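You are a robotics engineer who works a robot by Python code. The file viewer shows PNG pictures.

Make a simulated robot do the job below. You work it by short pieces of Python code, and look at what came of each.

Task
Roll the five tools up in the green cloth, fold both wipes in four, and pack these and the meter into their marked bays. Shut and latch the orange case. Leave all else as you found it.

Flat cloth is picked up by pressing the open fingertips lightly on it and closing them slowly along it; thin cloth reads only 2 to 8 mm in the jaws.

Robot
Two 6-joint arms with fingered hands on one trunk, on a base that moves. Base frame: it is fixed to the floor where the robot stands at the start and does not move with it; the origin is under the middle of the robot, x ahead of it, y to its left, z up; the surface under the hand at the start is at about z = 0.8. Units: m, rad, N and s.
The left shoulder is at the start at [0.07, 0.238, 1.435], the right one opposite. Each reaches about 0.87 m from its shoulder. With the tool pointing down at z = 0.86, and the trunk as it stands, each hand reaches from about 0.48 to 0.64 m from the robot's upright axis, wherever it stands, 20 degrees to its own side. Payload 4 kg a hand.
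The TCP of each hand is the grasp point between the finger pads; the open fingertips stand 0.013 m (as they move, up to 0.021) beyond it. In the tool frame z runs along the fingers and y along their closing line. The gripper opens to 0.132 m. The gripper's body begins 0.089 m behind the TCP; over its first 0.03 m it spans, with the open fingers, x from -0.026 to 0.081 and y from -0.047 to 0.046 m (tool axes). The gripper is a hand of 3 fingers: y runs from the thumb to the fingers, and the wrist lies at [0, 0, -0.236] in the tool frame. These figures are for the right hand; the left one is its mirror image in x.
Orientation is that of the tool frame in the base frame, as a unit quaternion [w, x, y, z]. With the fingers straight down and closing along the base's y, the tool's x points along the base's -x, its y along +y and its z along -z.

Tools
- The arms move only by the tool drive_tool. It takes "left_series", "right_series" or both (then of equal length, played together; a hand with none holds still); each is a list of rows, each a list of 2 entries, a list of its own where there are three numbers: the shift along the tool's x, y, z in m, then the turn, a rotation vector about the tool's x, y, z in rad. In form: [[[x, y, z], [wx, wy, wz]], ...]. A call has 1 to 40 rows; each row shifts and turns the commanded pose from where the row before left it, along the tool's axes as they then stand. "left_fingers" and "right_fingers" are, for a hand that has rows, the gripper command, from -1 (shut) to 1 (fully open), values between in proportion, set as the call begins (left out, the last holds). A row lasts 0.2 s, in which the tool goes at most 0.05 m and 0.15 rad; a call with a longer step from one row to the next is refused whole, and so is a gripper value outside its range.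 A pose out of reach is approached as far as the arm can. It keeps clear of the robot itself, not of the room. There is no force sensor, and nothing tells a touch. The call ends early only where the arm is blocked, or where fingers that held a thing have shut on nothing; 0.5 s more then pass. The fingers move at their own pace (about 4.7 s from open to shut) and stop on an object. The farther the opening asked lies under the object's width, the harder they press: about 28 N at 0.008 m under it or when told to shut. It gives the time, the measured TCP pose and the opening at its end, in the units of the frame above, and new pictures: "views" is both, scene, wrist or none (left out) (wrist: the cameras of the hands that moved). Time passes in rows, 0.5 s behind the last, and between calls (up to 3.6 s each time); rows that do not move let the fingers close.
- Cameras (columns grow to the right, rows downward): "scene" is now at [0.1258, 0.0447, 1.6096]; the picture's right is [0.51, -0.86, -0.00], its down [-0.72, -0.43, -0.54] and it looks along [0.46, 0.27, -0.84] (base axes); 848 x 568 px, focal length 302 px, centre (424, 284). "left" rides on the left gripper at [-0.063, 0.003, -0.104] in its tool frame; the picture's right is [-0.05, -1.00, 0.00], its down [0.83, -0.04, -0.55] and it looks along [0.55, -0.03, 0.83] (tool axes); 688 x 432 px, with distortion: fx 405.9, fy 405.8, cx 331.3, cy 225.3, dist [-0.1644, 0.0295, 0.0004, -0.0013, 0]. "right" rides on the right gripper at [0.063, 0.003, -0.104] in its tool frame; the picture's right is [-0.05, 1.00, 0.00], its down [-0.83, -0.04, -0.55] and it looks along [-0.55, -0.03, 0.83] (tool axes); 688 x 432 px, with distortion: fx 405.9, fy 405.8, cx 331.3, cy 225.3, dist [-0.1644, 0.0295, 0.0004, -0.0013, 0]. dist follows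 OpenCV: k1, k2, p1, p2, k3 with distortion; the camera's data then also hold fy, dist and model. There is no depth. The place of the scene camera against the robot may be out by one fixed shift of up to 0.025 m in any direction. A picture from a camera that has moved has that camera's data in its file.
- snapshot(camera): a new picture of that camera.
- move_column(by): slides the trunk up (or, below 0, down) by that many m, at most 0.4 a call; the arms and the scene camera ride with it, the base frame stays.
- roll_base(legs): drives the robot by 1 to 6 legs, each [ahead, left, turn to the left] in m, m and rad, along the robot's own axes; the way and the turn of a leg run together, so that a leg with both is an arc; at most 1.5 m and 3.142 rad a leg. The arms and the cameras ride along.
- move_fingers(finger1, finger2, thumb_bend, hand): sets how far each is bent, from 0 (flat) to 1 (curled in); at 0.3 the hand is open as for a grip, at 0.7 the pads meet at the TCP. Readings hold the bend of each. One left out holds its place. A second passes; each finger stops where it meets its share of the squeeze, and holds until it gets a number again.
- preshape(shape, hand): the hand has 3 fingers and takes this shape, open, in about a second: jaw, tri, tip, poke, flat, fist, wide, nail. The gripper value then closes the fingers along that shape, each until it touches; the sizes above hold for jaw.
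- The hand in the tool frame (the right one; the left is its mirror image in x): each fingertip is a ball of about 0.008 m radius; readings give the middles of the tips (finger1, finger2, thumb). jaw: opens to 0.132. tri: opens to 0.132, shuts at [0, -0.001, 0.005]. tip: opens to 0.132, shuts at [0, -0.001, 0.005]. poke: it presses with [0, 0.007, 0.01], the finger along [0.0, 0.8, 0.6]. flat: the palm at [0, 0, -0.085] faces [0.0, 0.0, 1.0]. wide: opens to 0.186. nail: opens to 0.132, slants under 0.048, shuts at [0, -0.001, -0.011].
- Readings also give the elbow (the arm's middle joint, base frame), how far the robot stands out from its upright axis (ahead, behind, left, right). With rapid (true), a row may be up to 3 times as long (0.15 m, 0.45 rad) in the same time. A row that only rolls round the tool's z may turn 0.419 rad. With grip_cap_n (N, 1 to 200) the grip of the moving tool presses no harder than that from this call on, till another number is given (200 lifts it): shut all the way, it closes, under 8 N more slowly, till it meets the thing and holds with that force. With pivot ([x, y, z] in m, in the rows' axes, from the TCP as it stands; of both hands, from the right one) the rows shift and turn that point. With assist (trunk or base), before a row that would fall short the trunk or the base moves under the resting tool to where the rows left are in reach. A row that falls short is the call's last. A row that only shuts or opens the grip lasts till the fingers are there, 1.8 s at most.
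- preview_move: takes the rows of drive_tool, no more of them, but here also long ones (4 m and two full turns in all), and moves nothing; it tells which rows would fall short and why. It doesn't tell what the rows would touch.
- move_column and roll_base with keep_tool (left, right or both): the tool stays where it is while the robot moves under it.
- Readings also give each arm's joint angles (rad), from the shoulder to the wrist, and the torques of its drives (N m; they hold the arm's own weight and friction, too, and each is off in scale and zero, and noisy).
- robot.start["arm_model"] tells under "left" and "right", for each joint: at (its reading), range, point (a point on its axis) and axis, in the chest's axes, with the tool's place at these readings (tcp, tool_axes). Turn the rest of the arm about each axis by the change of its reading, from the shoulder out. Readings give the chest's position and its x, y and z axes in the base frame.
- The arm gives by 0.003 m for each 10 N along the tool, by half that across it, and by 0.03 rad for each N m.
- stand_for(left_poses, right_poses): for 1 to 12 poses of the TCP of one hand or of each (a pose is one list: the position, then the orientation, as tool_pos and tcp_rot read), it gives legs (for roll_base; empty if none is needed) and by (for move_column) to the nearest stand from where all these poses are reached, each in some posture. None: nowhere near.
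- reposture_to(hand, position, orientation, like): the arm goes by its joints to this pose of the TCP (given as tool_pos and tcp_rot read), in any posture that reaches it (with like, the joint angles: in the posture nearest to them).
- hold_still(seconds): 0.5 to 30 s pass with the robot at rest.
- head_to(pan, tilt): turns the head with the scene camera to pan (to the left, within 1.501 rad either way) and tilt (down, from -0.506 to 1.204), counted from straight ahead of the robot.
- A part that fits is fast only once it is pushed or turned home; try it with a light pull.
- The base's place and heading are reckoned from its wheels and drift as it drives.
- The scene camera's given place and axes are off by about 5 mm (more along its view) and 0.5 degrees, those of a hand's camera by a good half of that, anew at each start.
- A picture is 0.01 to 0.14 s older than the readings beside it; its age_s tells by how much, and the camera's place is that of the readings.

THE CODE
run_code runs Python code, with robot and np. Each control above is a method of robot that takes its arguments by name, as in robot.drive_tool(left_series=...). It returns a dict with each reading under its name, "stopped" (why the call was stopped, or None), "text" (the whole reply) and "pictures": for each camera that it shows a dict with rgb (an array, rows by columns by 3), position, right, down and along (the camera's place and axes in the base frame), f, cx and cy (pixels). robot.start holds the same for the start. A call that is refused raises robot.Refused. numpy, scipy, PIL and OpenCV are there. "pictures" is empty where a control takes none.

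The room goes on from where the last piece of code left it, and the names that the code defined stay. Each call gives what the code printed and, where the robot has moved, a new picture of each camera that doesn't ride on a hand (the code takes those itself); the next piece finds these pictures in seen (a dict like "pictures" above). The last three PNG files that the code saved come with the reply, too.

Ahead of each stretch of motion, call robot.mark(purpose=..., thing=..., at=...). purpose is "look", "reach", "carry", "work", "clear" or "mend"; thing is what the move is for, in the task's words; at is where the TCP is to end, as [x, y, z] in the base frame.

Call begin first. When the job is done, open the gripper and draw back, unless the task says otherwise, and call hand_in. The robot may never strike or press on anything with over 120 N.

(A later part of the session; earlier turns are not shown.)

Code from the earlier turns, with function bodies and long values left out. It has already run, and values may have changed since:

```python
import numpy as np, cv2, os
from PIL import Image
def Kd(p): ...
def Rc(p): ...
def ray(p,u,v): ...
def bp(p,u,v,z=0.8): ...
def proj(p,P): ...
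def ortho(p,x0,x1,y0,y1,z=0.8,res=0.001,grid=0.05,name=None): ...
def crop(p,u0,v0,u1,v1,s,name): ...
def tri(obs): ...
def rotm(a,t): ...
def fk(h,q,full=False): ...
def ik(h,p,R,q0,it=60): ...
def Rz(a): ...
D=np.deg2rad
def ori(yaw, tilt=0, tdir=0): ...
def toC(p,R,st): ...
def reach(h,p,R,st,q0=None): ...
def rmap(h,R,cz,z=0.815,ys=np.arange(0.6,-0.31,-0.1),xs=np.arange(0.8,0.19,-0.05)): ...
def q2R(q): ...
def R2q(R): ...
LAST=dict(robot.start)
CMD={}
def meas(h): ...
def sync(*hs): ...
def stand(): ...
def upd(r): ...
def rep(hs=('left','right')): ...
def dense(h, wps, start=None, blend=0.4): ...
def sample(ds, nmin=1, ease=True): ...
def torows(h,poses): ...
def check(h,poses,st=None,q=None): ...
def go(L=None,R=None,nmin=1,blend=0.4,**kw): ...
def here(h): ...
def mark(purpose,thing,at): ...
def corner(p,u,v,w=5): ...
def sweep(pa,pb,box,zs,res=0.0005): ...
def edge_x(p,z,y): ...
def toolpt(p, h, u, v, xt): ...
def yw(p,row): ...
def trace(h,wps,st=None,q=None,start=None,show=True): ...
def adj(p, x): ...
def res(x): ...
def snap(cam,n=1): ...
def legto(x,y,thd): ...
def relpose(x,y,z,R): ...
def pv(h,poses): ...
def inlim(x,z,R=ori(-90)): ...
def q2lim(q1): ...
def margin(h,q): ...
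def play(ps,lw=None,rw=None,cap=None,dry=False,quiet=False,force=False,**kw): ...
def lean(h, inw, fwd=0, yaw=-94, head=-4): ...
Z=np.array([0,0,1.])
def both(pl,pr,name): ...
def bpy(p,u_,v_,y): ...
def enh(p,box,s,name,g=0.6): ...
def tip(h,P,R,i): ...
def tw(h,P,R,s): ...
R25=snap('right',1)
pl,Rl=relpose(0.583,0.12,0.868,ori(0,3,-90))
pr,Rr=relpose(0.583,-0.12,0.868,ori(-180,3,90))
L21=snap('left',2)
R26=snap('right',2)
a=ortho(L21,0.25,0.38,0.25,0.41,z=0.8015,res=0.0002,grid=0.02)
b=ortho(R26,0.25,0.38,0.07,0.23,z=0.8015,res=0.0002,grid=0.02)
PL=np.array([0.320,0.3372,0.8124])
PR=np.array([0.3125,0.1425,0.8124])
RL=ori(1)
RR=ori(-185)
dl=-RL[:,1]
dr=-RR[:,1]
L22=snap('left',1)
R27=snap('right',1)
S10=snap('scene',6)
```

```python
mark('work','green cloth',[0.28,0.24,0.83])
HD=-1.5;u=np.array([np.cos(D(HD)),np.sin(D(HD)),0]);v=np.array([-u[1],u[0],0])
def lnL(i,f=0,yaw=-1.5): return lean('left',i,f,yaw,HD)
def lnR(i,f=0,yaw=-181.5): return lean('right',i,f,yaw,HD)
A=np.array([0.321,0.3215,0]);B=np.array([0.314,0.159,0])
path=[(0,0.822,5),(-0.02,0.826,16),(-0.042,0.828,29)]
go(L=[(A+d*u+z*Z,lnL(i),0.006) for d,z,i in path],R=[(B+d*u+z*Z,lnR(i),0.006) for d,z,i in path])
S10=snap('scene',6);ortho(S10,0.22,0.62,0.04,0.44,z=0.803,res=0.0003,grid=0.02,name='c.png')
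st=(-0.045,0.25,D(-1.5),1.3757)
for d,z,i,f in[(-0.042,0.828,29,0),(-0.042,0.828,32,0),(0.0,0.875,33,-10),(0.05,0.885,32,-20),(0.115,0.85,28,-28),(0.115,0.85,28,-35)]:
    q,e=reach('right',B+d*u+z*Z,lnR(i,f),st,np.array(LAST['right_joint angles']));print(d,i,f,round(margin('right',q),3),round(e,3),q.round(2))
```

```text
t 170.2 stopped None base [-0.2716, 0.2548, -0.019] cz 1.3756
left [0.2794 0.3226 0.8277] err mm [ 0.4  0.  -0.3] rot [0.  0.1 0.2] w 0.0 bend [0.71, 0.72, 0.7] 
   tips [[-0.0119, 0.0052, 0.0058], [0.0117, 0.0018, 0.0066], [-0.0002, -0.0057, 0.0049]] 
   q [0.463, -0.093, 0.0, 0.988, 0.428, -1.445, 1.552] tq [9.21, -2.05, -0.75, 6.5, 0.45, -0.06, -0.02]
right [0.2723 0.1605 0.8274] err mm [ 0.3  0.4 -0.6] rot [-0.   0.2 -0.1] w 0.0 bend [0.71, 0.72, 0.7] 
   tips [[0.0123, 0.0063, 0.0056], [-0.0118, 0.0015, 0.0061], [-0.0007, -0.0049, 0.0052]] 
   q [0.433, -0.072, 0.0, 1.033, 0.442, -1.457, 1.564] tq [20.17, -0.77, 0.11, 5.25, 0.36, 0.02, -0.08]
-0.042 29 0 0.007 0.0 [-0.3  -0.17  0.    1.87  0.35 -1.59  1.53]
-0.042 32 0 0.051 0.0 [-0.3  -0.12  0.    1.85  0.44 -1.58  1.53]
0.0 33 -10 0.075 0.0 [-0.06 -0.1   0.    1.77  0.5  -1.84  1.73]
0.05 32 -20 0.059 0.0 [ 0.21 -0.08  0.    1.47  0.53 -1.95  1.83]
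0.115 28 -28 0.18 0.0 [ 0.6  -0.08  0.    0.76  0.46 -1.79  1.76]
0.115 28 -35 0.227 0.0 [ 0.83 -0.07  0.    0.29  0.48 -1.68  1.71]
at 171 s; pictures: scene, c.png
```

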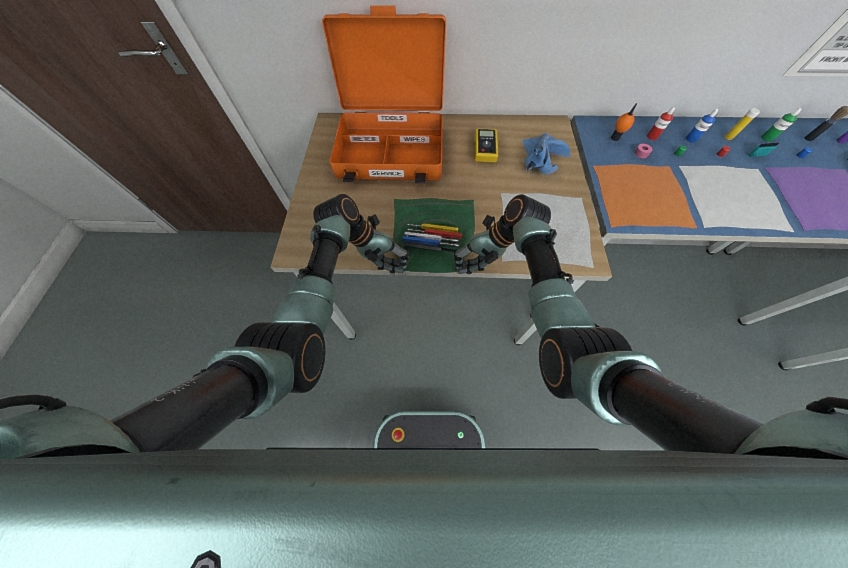

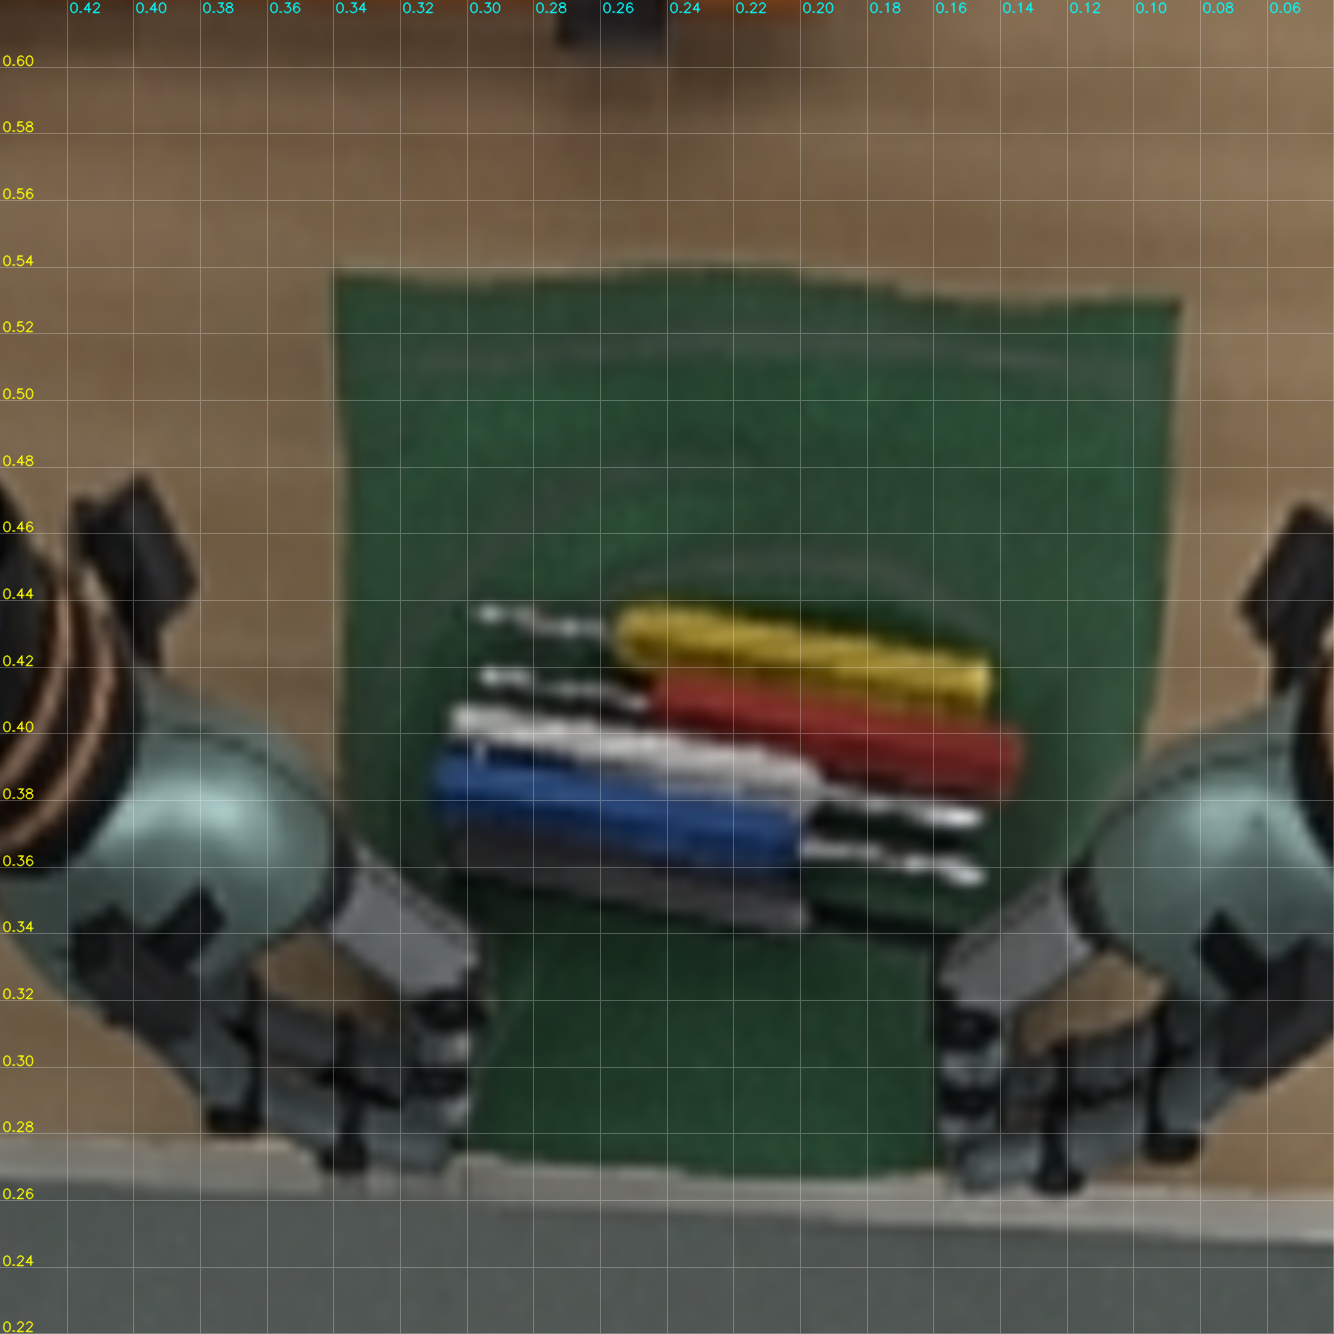

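```python
path=[(-0.022,0.85,33)]
go(L=[(A+d*u+z*Z,lnL(i),0.01) for d,z,i in path],R=[(B+d*u+z*Z,lnR(i),0.01) for d,z,i in path],quiet=True)
r=upd(robot.roll_base(legs=[legto(-0.07,0.25,-1.5)],keep_tool='both'));rep();print([l for l in r['text'].split('\n') if 'reach' in l or 'short' in l]);sync()
S11=snap('scene',6);ortho(S11,0.22,0.62,0.04,0.44,z=0.803,res=0.0003,grid=0.02,name='c.png')
L23=snap('left',1);R28=snap('right',1);both(L23,R28,'a.png')
```

```text
t 177.0 stopped None base [-0.0722, 0.2503, -0.031] cz 1.3756
left [0.2987 0.3214 0.8502] err mm [-0.3 -0.7  0.2] rot [ 0.2 -0.1 -0.5] w 0.0 bend [0.71, 0.72, 0.7] 
   tips [[-0.0119, 0.0052, 0.0058], [0.0117, 0.0018, 0.0066], [0.0002, -0.0063, 0.0046]] 
   q [-0.157, -0.11, 0.0, 1.801, 0.464, -1.646, 1.581] tq [3.6, -2.85, -0.81, 6.55, 0.5, 0.03, -0.03]
right [0.2909 0.1589 0.8501] err mm [-1.1 -0.7  0.1] rot [-0.2  0.1 -0.3] w 0.0 bend [0.71, 0.72, 0.7] 
   tips [[0.0123, 0.0063, 0.0056], [-0.0118, 0.0015, 0.0061], [-0.0007, -0.0049, 0.0052]] 
   q [-0.171, -0.094, 0.0, 1.815, 0.48, -1.641, 1.595] tq [7.72, -0.72, 0.27, 5.44, 0.42, 0.01, -0.02]
[]
at 177 s; pictures: scene, c.png, a.png
```

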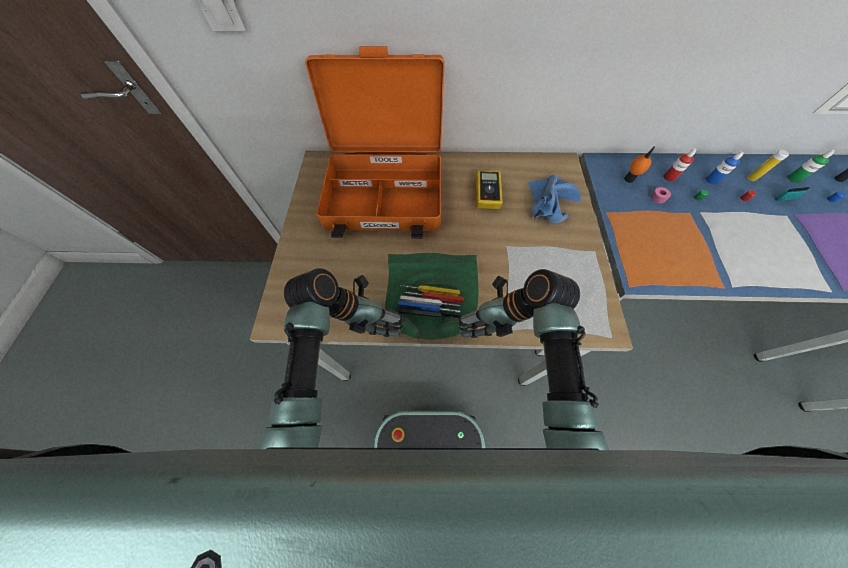

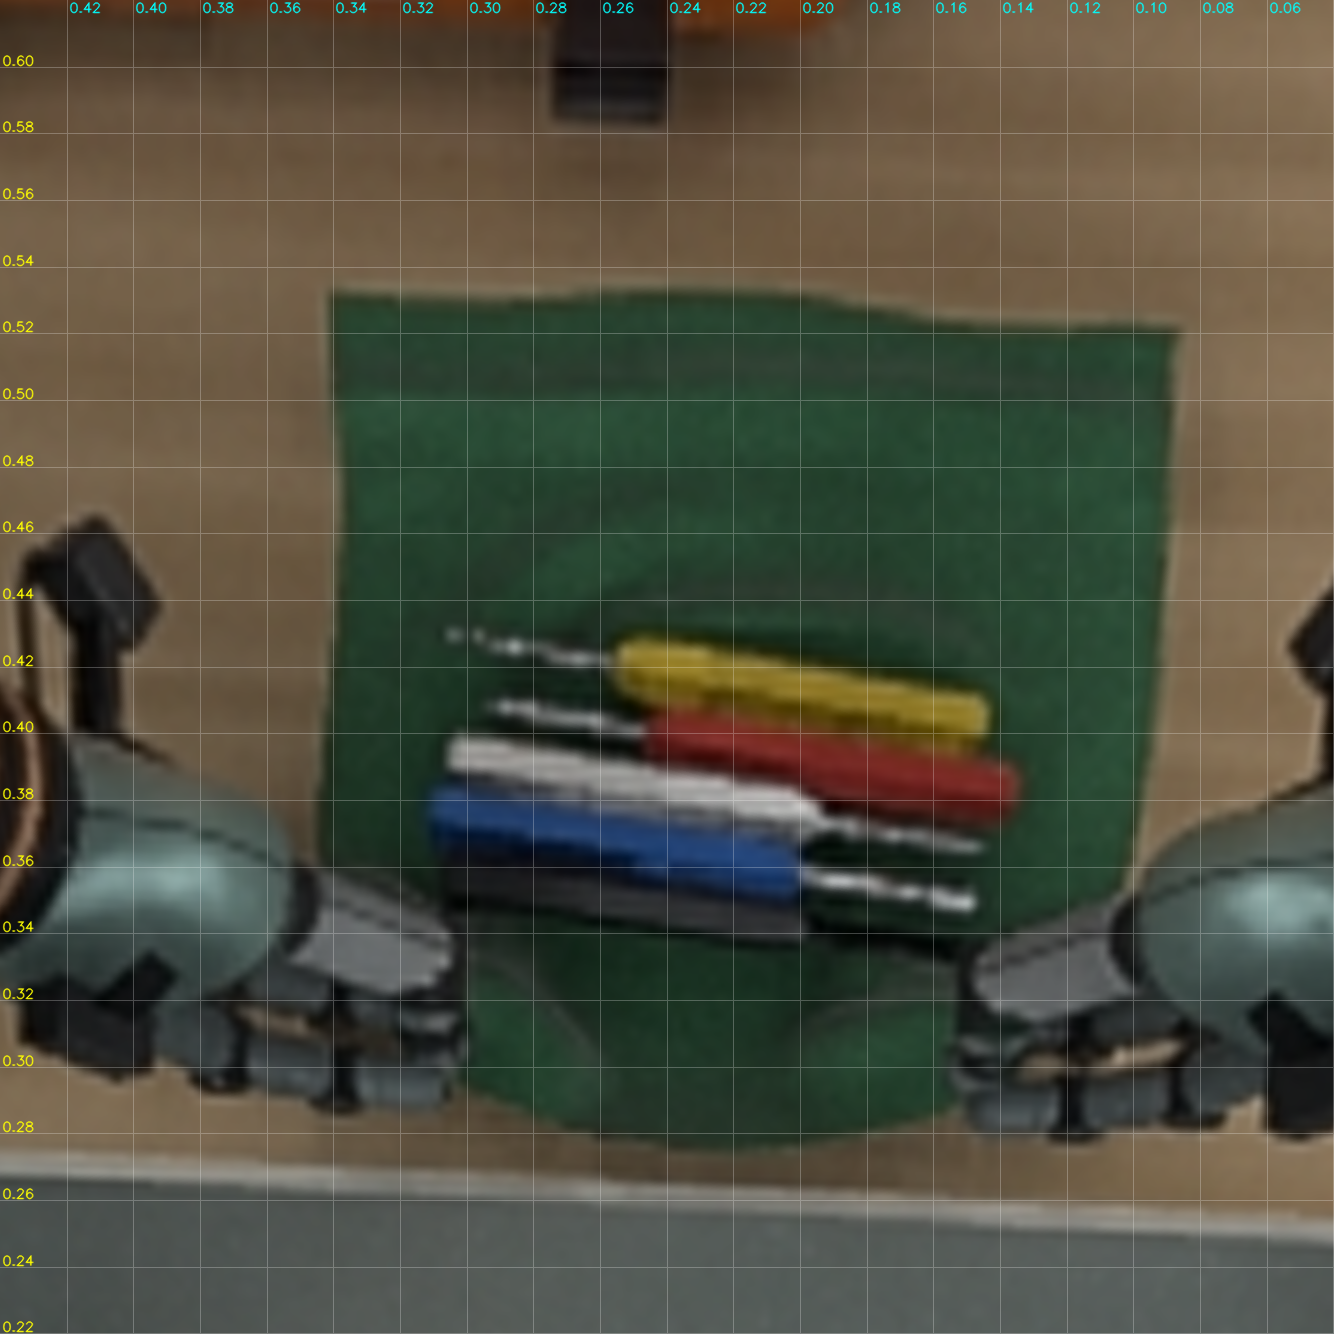

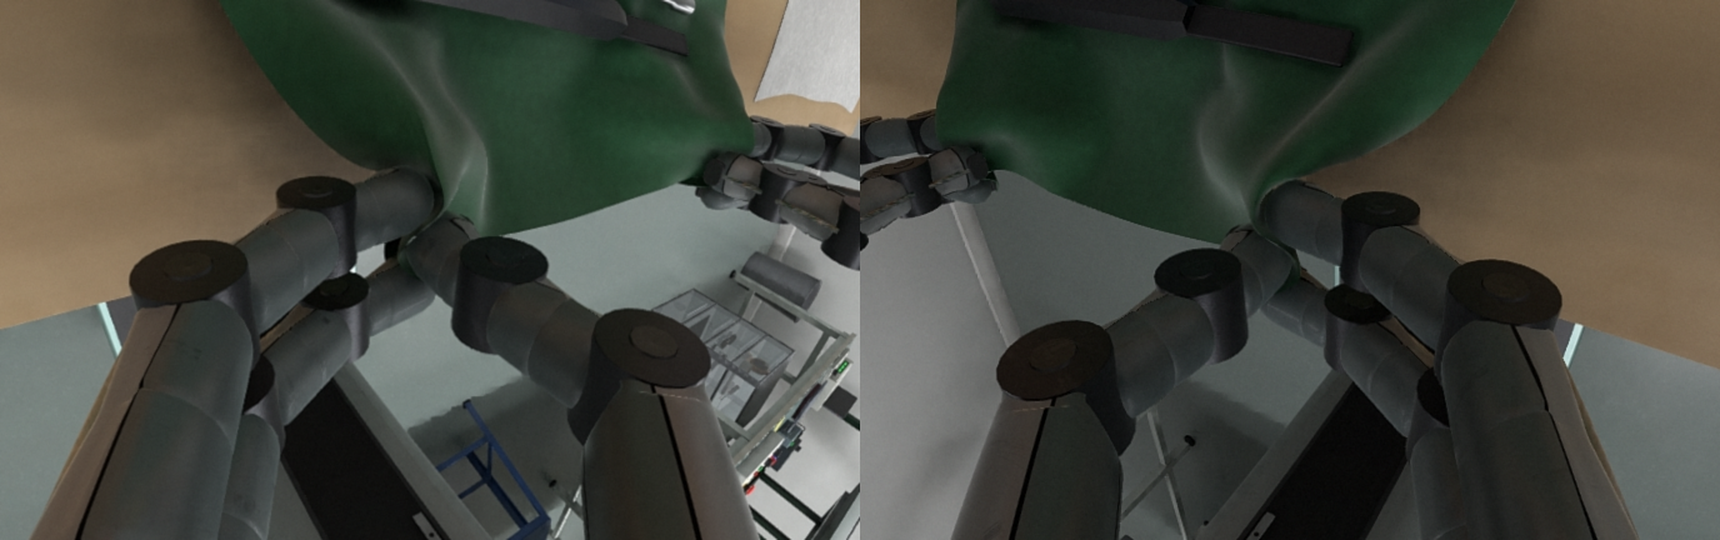

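```python
import inspect
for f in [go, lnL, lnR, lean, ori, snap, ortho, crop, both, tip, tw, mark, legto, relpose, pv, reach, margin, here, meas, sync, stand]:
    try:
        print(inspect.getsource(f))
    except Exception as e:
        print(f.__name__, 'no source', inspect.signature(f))
ps=snap('scene','s'); pl=snap('left','l'); pr=snap('right','r')
both(pl,pr,'both.png')
rep()
```

```text
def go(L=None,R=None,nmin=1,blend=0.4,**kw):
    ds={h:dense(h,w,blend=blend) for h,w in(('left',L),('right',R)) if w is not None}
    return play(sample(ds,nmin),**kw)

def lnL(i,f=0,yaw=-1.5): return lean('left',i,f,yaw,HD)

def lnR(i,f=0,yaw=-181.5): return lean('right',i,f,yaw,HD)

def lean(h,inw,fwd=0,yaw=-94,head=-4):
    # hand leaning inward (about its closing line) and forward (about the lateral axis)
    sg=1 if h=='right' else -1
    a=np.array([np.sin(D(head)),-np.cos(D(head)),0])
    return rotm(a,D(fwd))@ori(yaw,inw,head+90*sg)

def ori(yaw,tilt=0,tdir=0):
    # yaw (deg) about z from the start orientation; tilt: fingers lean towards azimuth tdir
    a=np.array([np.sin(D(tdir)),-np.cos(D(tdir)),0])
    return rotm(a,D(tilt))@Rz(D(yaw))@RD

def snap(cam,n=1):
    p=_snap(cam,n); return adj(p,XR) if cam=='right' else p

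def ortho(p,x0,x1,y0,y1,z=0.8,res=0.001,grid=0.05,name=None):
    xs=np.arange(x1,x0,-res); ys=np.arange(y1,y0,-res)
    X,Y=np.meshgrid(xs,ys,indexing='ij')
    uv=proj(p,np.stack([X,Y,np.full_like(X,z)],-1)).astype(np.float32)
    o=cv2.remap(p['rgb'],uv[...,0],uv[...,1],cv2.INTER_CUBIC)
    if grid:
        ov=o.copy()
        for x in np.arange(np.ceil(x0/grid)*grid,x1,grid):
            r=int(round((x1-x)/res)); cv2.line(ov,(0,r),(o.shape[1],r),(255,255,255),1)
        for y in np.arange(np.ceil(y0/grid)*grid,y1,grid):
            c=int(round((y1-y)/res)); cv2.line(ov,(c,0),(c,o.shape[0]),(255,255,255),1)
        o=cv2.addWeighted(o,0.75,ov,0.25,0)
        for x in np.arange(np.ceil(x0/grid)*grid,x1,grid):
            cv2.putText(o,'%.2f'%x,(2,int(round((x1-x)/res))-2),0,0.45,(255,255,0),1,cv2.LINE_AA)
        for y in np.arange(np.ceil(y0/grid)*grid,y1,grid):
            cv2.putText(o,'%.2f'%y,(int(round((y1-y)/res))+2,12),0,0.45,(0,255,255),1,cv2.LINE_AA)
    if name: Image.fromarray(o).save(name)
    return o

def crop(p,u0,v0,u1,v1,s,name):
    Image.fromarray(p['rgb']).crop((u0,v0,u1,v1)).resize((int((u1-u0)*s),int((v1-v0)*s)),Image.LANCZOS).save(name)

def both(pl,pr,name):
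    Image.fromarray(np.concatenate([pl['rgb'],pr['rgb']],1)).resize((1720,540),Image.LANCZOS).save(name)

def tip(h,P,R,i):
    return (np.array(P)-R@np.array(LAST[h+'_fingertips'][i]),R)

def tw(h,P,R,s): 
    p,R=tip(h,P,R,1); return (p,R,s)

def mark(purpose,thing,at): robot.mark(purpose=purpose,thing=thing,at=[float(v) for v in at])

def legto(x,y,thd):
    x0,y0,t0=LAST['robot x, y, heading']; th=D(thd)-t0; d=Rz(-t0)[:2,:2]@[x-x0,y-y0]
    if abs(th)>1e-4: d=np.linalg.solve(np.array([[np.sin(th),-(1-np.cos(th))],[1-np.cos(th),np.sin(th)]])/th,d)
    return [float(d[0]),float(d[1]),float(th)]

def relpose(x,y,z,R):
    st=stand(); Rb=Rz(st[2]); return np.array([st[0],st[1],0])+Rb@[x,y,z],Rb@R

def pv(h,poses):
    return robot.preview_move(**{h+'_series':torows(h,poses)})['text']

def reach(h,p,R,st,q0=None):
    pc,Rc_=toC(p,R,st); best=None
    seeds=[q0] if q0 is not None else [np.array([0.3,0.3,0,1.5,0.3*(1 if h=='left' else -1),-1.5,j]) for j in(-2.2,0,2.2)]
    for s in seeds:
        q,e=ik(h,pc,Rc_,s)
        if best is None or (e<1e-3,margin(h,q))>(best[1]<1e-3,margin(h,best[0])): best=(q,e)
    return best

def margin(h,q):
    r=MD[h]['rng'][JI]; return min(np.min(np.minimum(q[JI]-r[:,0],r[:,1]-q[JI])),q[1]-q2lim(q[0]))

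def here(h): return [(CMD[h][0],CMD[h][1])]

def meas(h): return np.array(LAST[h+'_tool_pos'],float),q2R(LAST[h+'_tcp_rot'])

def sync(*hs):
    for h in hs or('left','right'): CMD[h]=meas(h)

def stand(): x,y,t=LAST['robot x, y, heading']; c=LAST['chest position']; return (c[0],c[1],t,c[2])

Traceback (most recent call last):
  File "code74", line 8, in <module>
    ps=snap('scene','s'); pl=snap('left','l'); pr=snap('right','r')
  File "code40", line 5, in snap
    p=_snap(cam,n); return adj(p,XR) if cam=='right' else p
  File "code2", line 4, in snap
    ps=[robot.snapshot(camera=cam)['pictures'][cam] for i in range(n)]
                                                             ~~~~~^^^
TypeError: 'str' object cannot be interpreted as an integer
at 177 s; pictures: none, as the robot has not moved
```

```python
ps=snap('scene',3); pl=snap('left',2); pr=snap('right',2)
both(pl,pr,'both.png')
Image.fromarray(ps['rgb']).resize((1696,1136),Image.LANCZOS).save('sc.png')
rep()
```

```text
t 177.0 stopped None base [-0.0722, 0.2503, -0.031] cz 1.3756
left [0.2987 0.3214 0.8502] err mm [0. 0. 0.] rot [0. 0. 0.] w 0.0 bend [0.71, 0.72, 0.7] 
   tips [[-0.0119, 0.0052, 0.0058], [0.0117, 0.0018, 0.0066], [0.0002, -0.0063, 0.0046]] 
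   q [-0.157, -0.11, 0.0, 1.801, 0.464, -1.646, 1.581] tq [3.6, -2.85, -0.81, 6.55, 0.5, 0.03, -0.03]
right [0.2909 0.1589 0.8501] err mm [0. 0. 0.] rot [0. 0. 0.] w 0.0 bend [0.71, 0.72, 0.7] 
   tips [[0.0123, 0.0063, 0.0056], [-0.0118, 0.0015, 0.0061], [-0.0007, -0.0049, 0.0052]] 
   q [-0.171, -0.094, 0.0, 1.815, 0.48, -1.641, 1.595] tq [7.72, -0.72, 0.27, 5.44, 0.42, 0.01, -0.02]
at 177 s; pictures: both.png, sc.png
```

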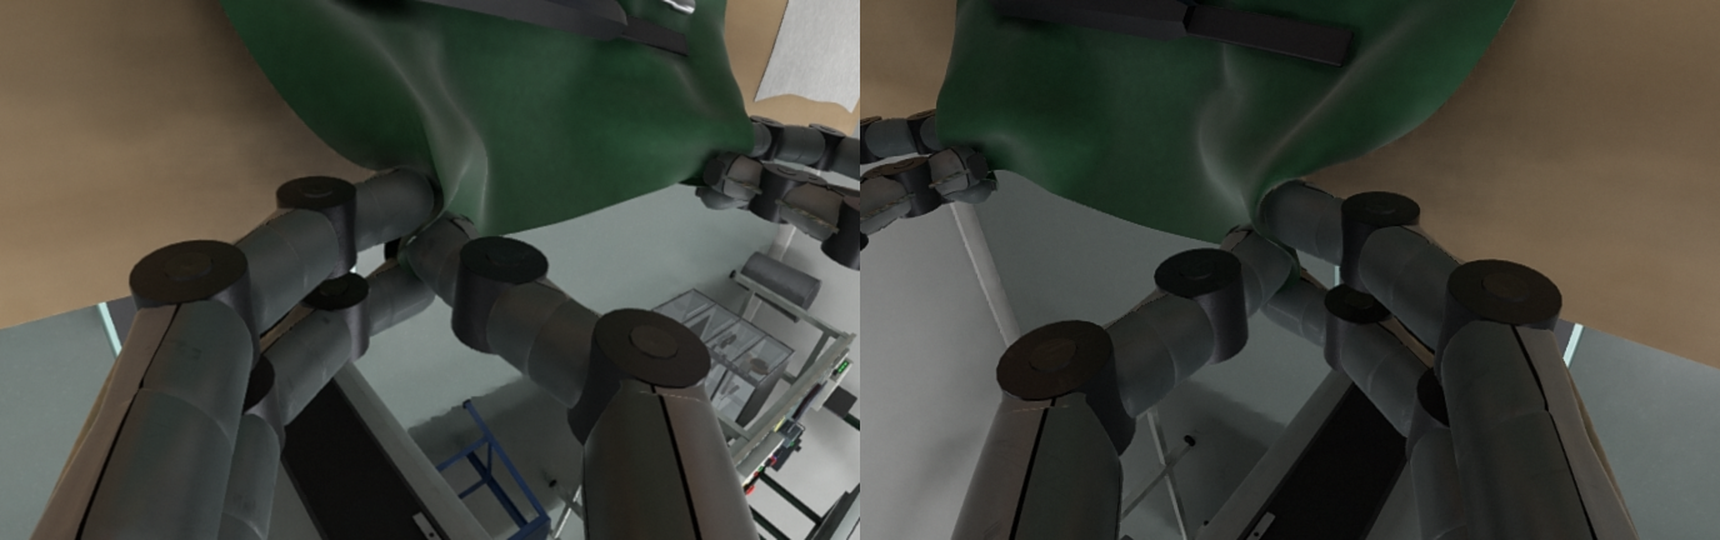

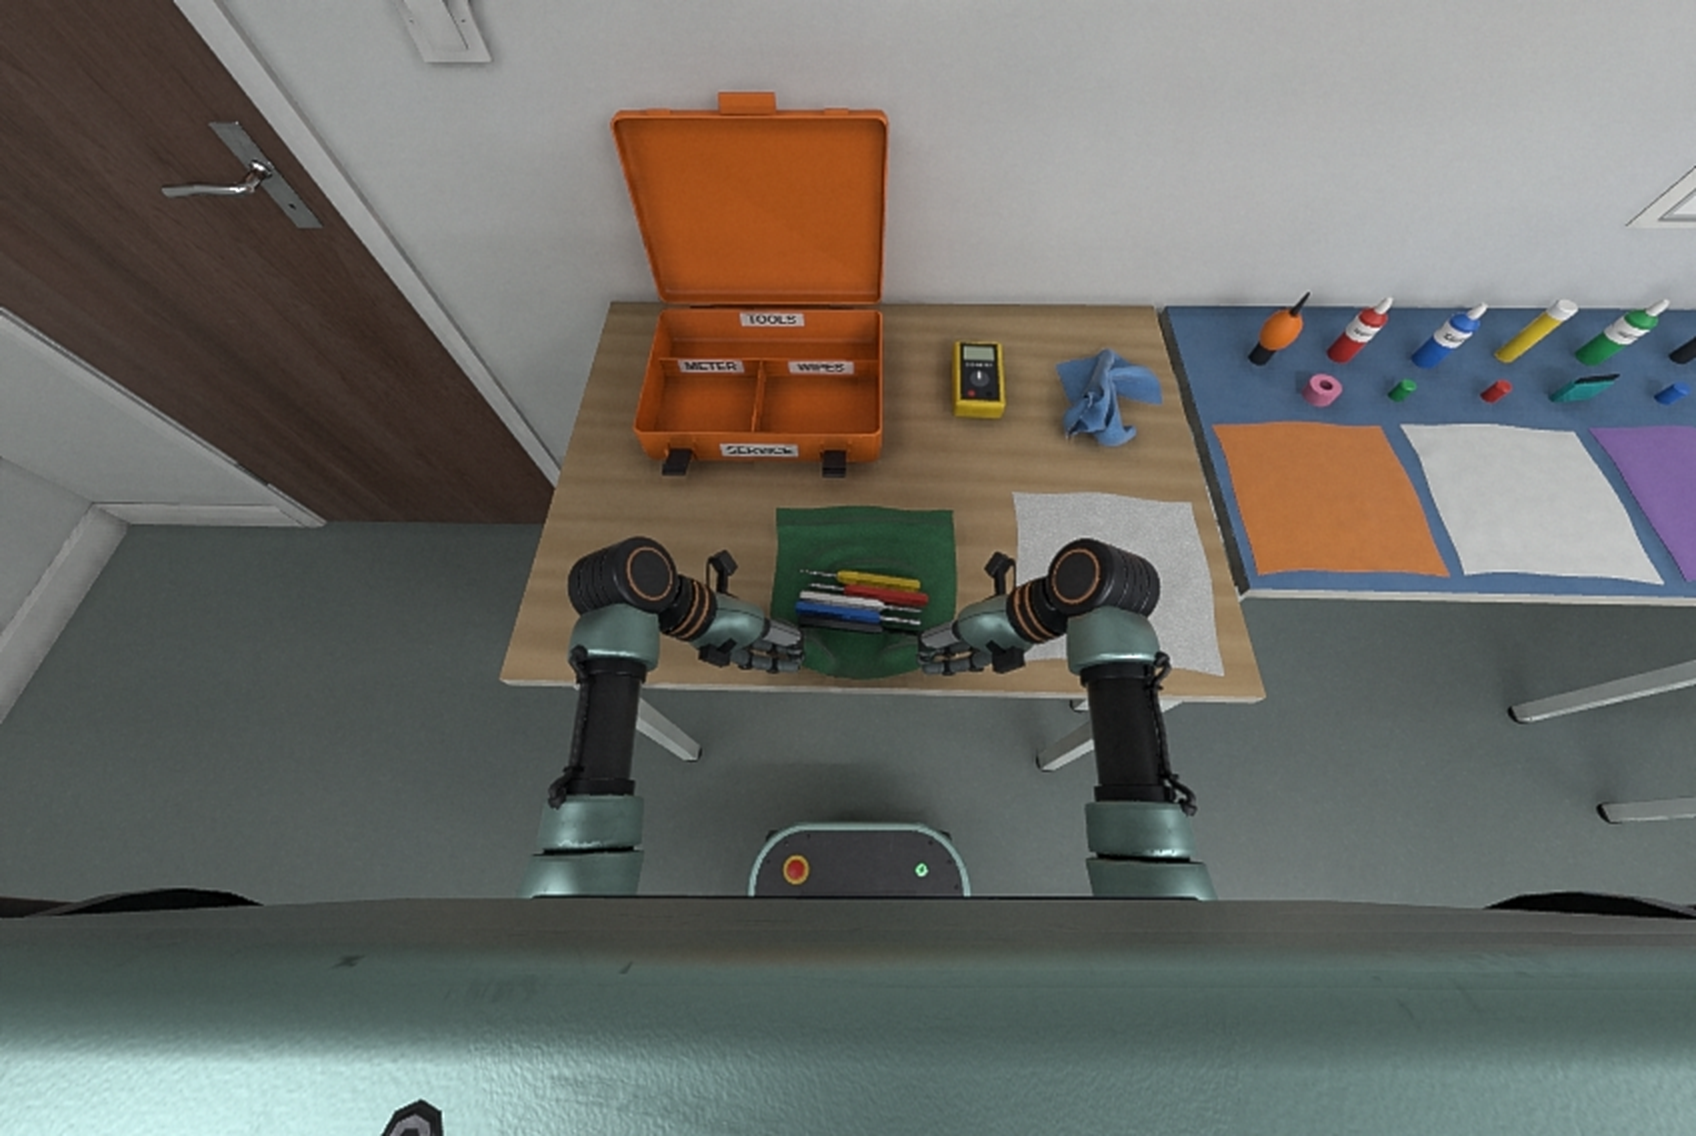

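```python
ortho(ps,0.22,0.60,0.04,0.42,z=0.81,res=0.0004,grid=0.05,name='o.png')
enh(ps,(365,240,500,350),9,'e.png')
print(A,B,u,v,Z,HD)
```

```text
[0.321  0.3215 0.    ] [0.314 0.159 0.   ] [ 0.99965732 -0.02617695  0.        ] [0.02617695 0.99965732 0.        ] [0. 0. 1.] -1.5
at 177 s; pictures: o.png, e.png
```

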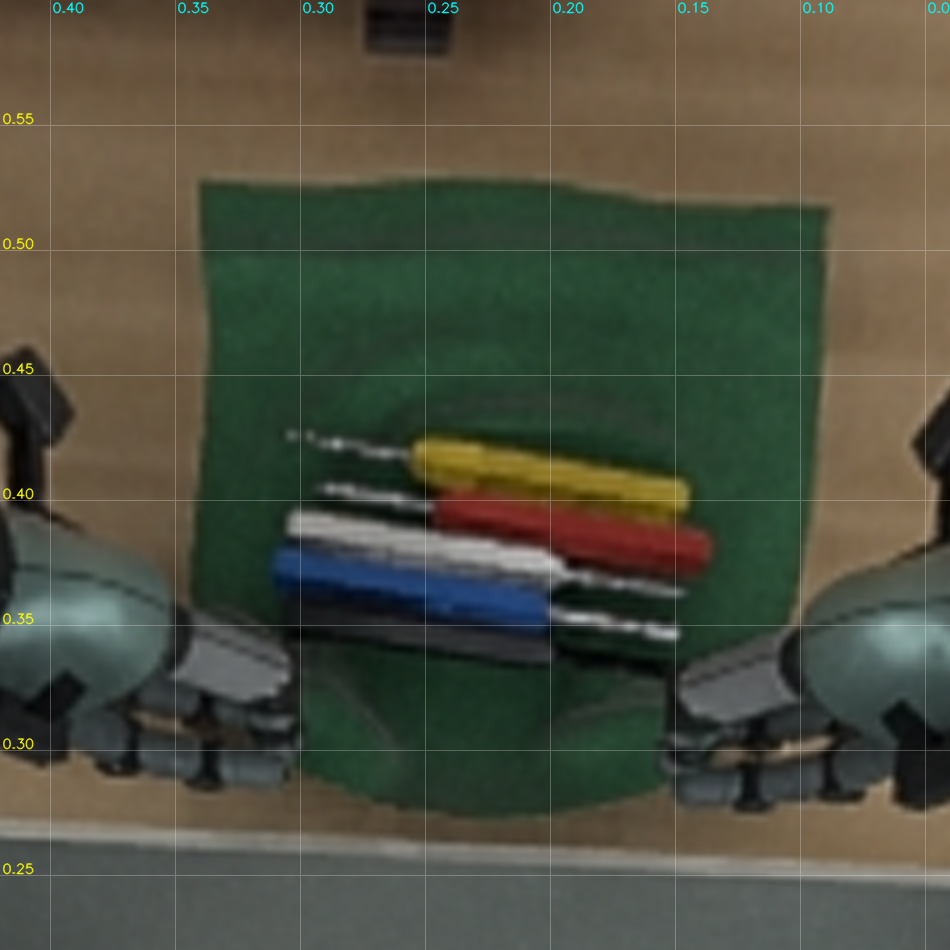

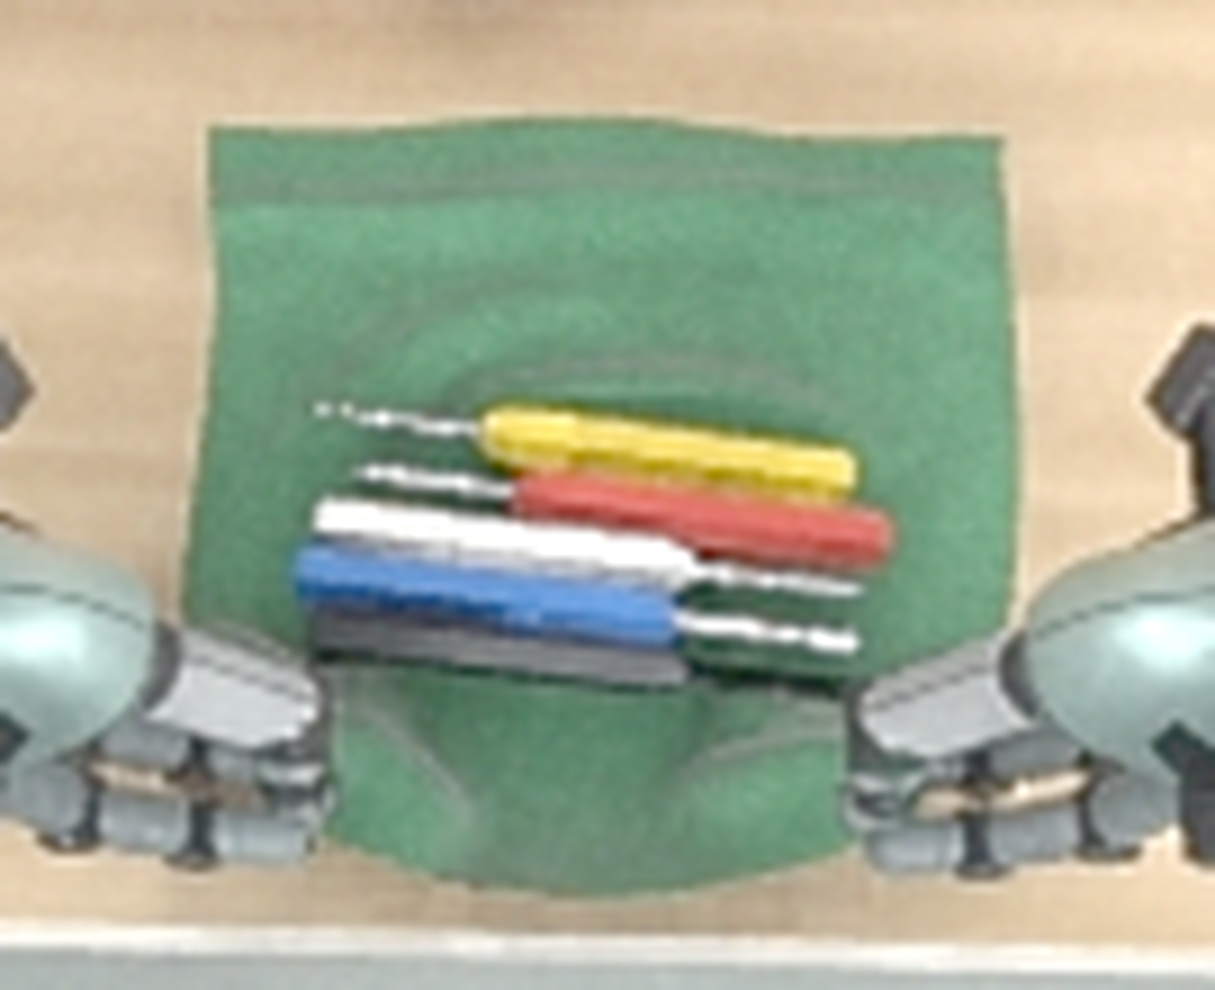

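```python
mark('work','green cloth',[0.415,0.327,0.842])
Lw=[([0.322,0.326,0.868],lnL(32,-6),0.02),([0.358,0.328,0.877],lnL(31,-14),0.02),([0.394,0.328,0.868],lnL(30,-22),0.02),([0.417,0.327,0.845],lnL(29,-28),0.015)]
Rw=[([0.315,0.153,0.868],lnR(32,-6),0.02),([0.351,0.150,0.876],lnR(31,-14),0.02),([0.387,0.149,0.867],lnR(30,-22),0.02),([0.411,0.149,0.845],lnR(29,-28),0.015)]
go(L=Lw,R=Rw,dry=True)
go(L=Lw,R=Rw)
ps=snap('scene',3); pl=snap('left',2); pr=snap('right',2)
both(pl,pr,'both.png')
ortho(ps,0.22,0.60,0.04,0.42,z=0.81,res=0.0004,grid=0.05,name='o.png')
```

```text
left 9 rows; margin, ik err, q (np.float64(0.075), np.float64(0.0001), array([ 0.64, -0.06,  0.  ,  0.67,  0.49, -1.75,  1.73]))
right 9 rows; margin, ik err, q (np.float64(0.077), np.float64(0.0001), array([ 0.64, -0.06,  0.  ,  0.66,  0.48, -1.75,  1.72]))
every row is in reach
left fingertips at the last pose, as now bent (base frame): [[0.424, 0.328, 0.833], [0.403, 0.326, 0.845], [0.416, 0.32, 0.845]]
right fingertips at the last pose, as now bent (base frame): [[0.417, 0.146, 0.832], [0.397, 0.15, 0.845], [0.41, 0.156, 0.843]]
t 179.5 stopped None base [-0.0722, 0.2504, -0.031] cz 1.3756
left [0.4171 0.327  0.8445] err mm [ 0.1  0.  -0.5] rot [-0.1  0.1 -0. ] w 0.0 bend [0.71, 0.72, 0.7] 
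   tips [[-0.0119, 0.0052, 0.0058], [0.0124, 0.0016, 0.0046], [0.0006, -0.0057, 0.0043]] 
   q [0.625, -0.061, 0.0, 0.702, 0.489, -1.758, 1.731] tq [10.58, -1.69, -0.89, 5.37, 0.25, -0.23, -0.01]
right [0.411  0.1491 0.8448] err mm [ 0.   0.1 -0.2] rot [ 0.2 -0.2 -0.3] w 0.0 bend [0.7, 0.72, 0.7] 
   tips [[0.0123, 0.0063, 0.0056], [-0.012, 0.0024, 0.0045], [-0.0007, -0.0049, 0.0052]] 
   q [0.613, -0.056, 0.0, 0.724, 0.494, -1.766, 1.733] tq [21.78, -0.17, -0.09, 4.8, 0.22, -0.21, -0.03]
at 180 s; pictures: scene, both.png, o.png
```

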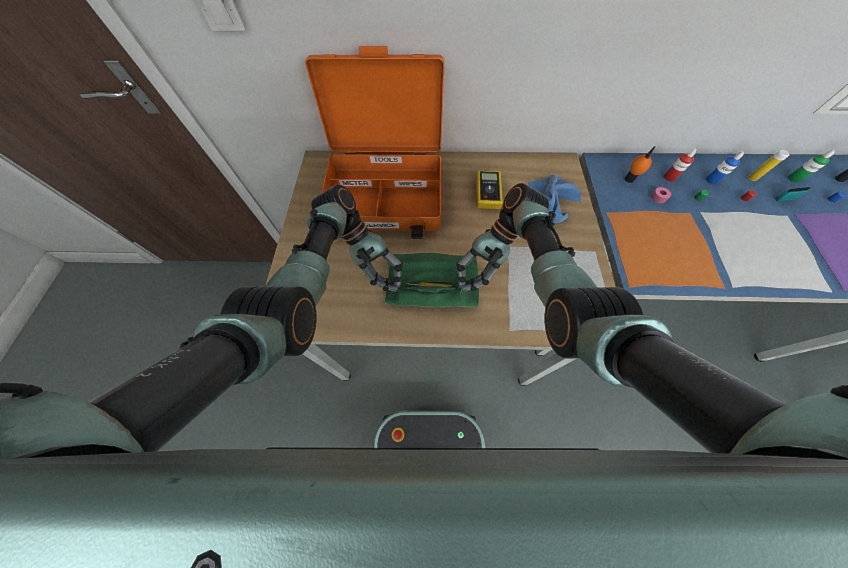

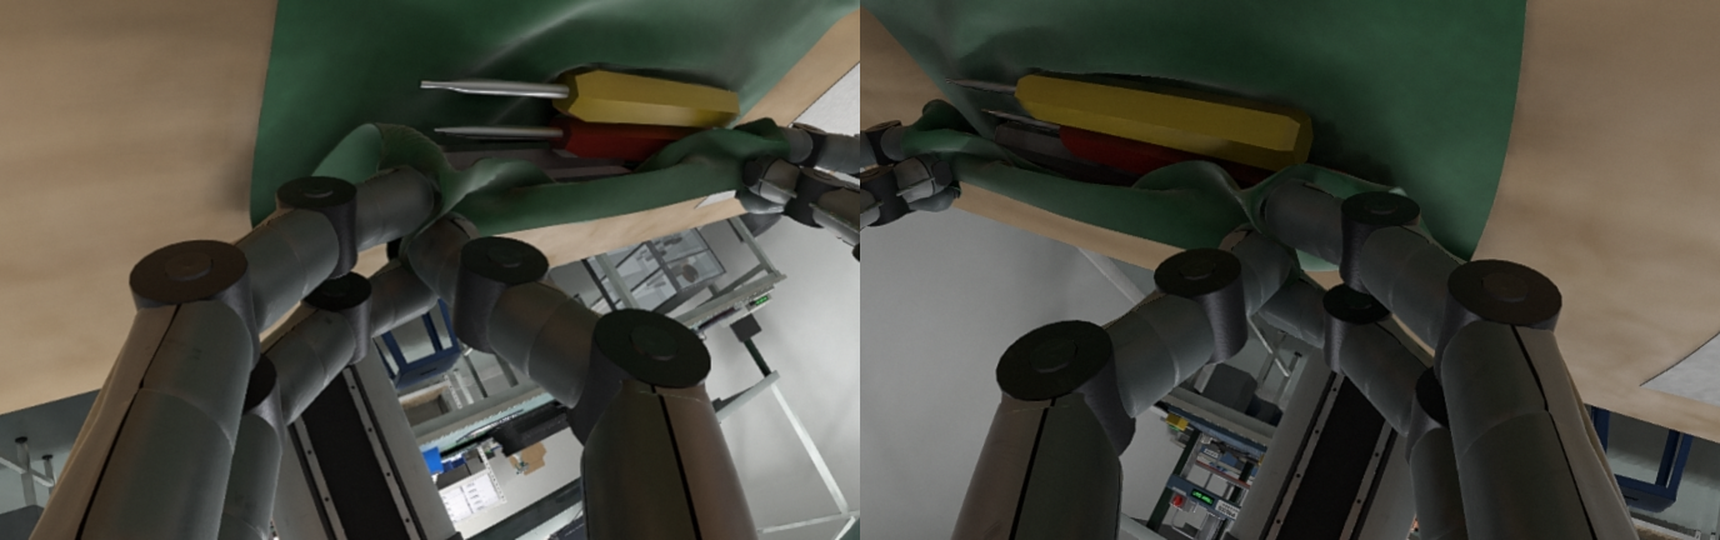

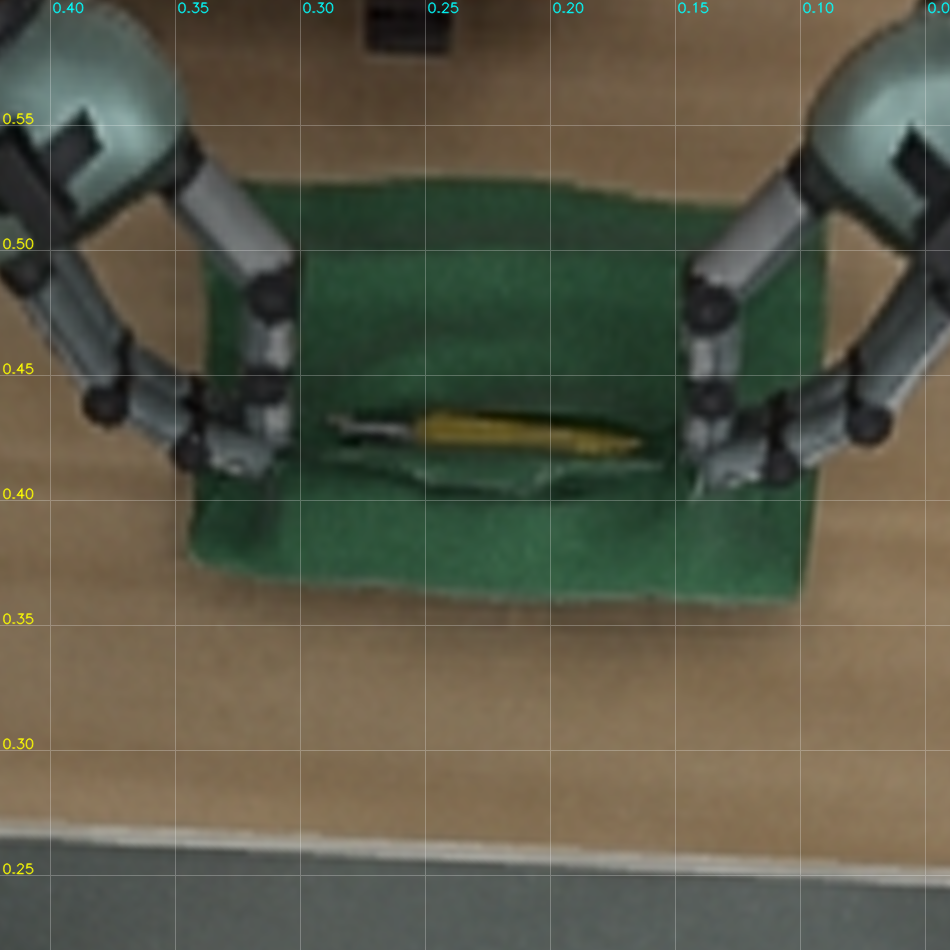

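```python
enh(pl,(180,20,688,220),3.2,'el.png',g=0.55)
enh(pr,(0,20,508,220),3.2,'er.png',g=0.55)
enh(ps,(365,240,500,320),10,'e.png')
```

```text
at 180 s; pictures: el.png, er.png, e.png
```

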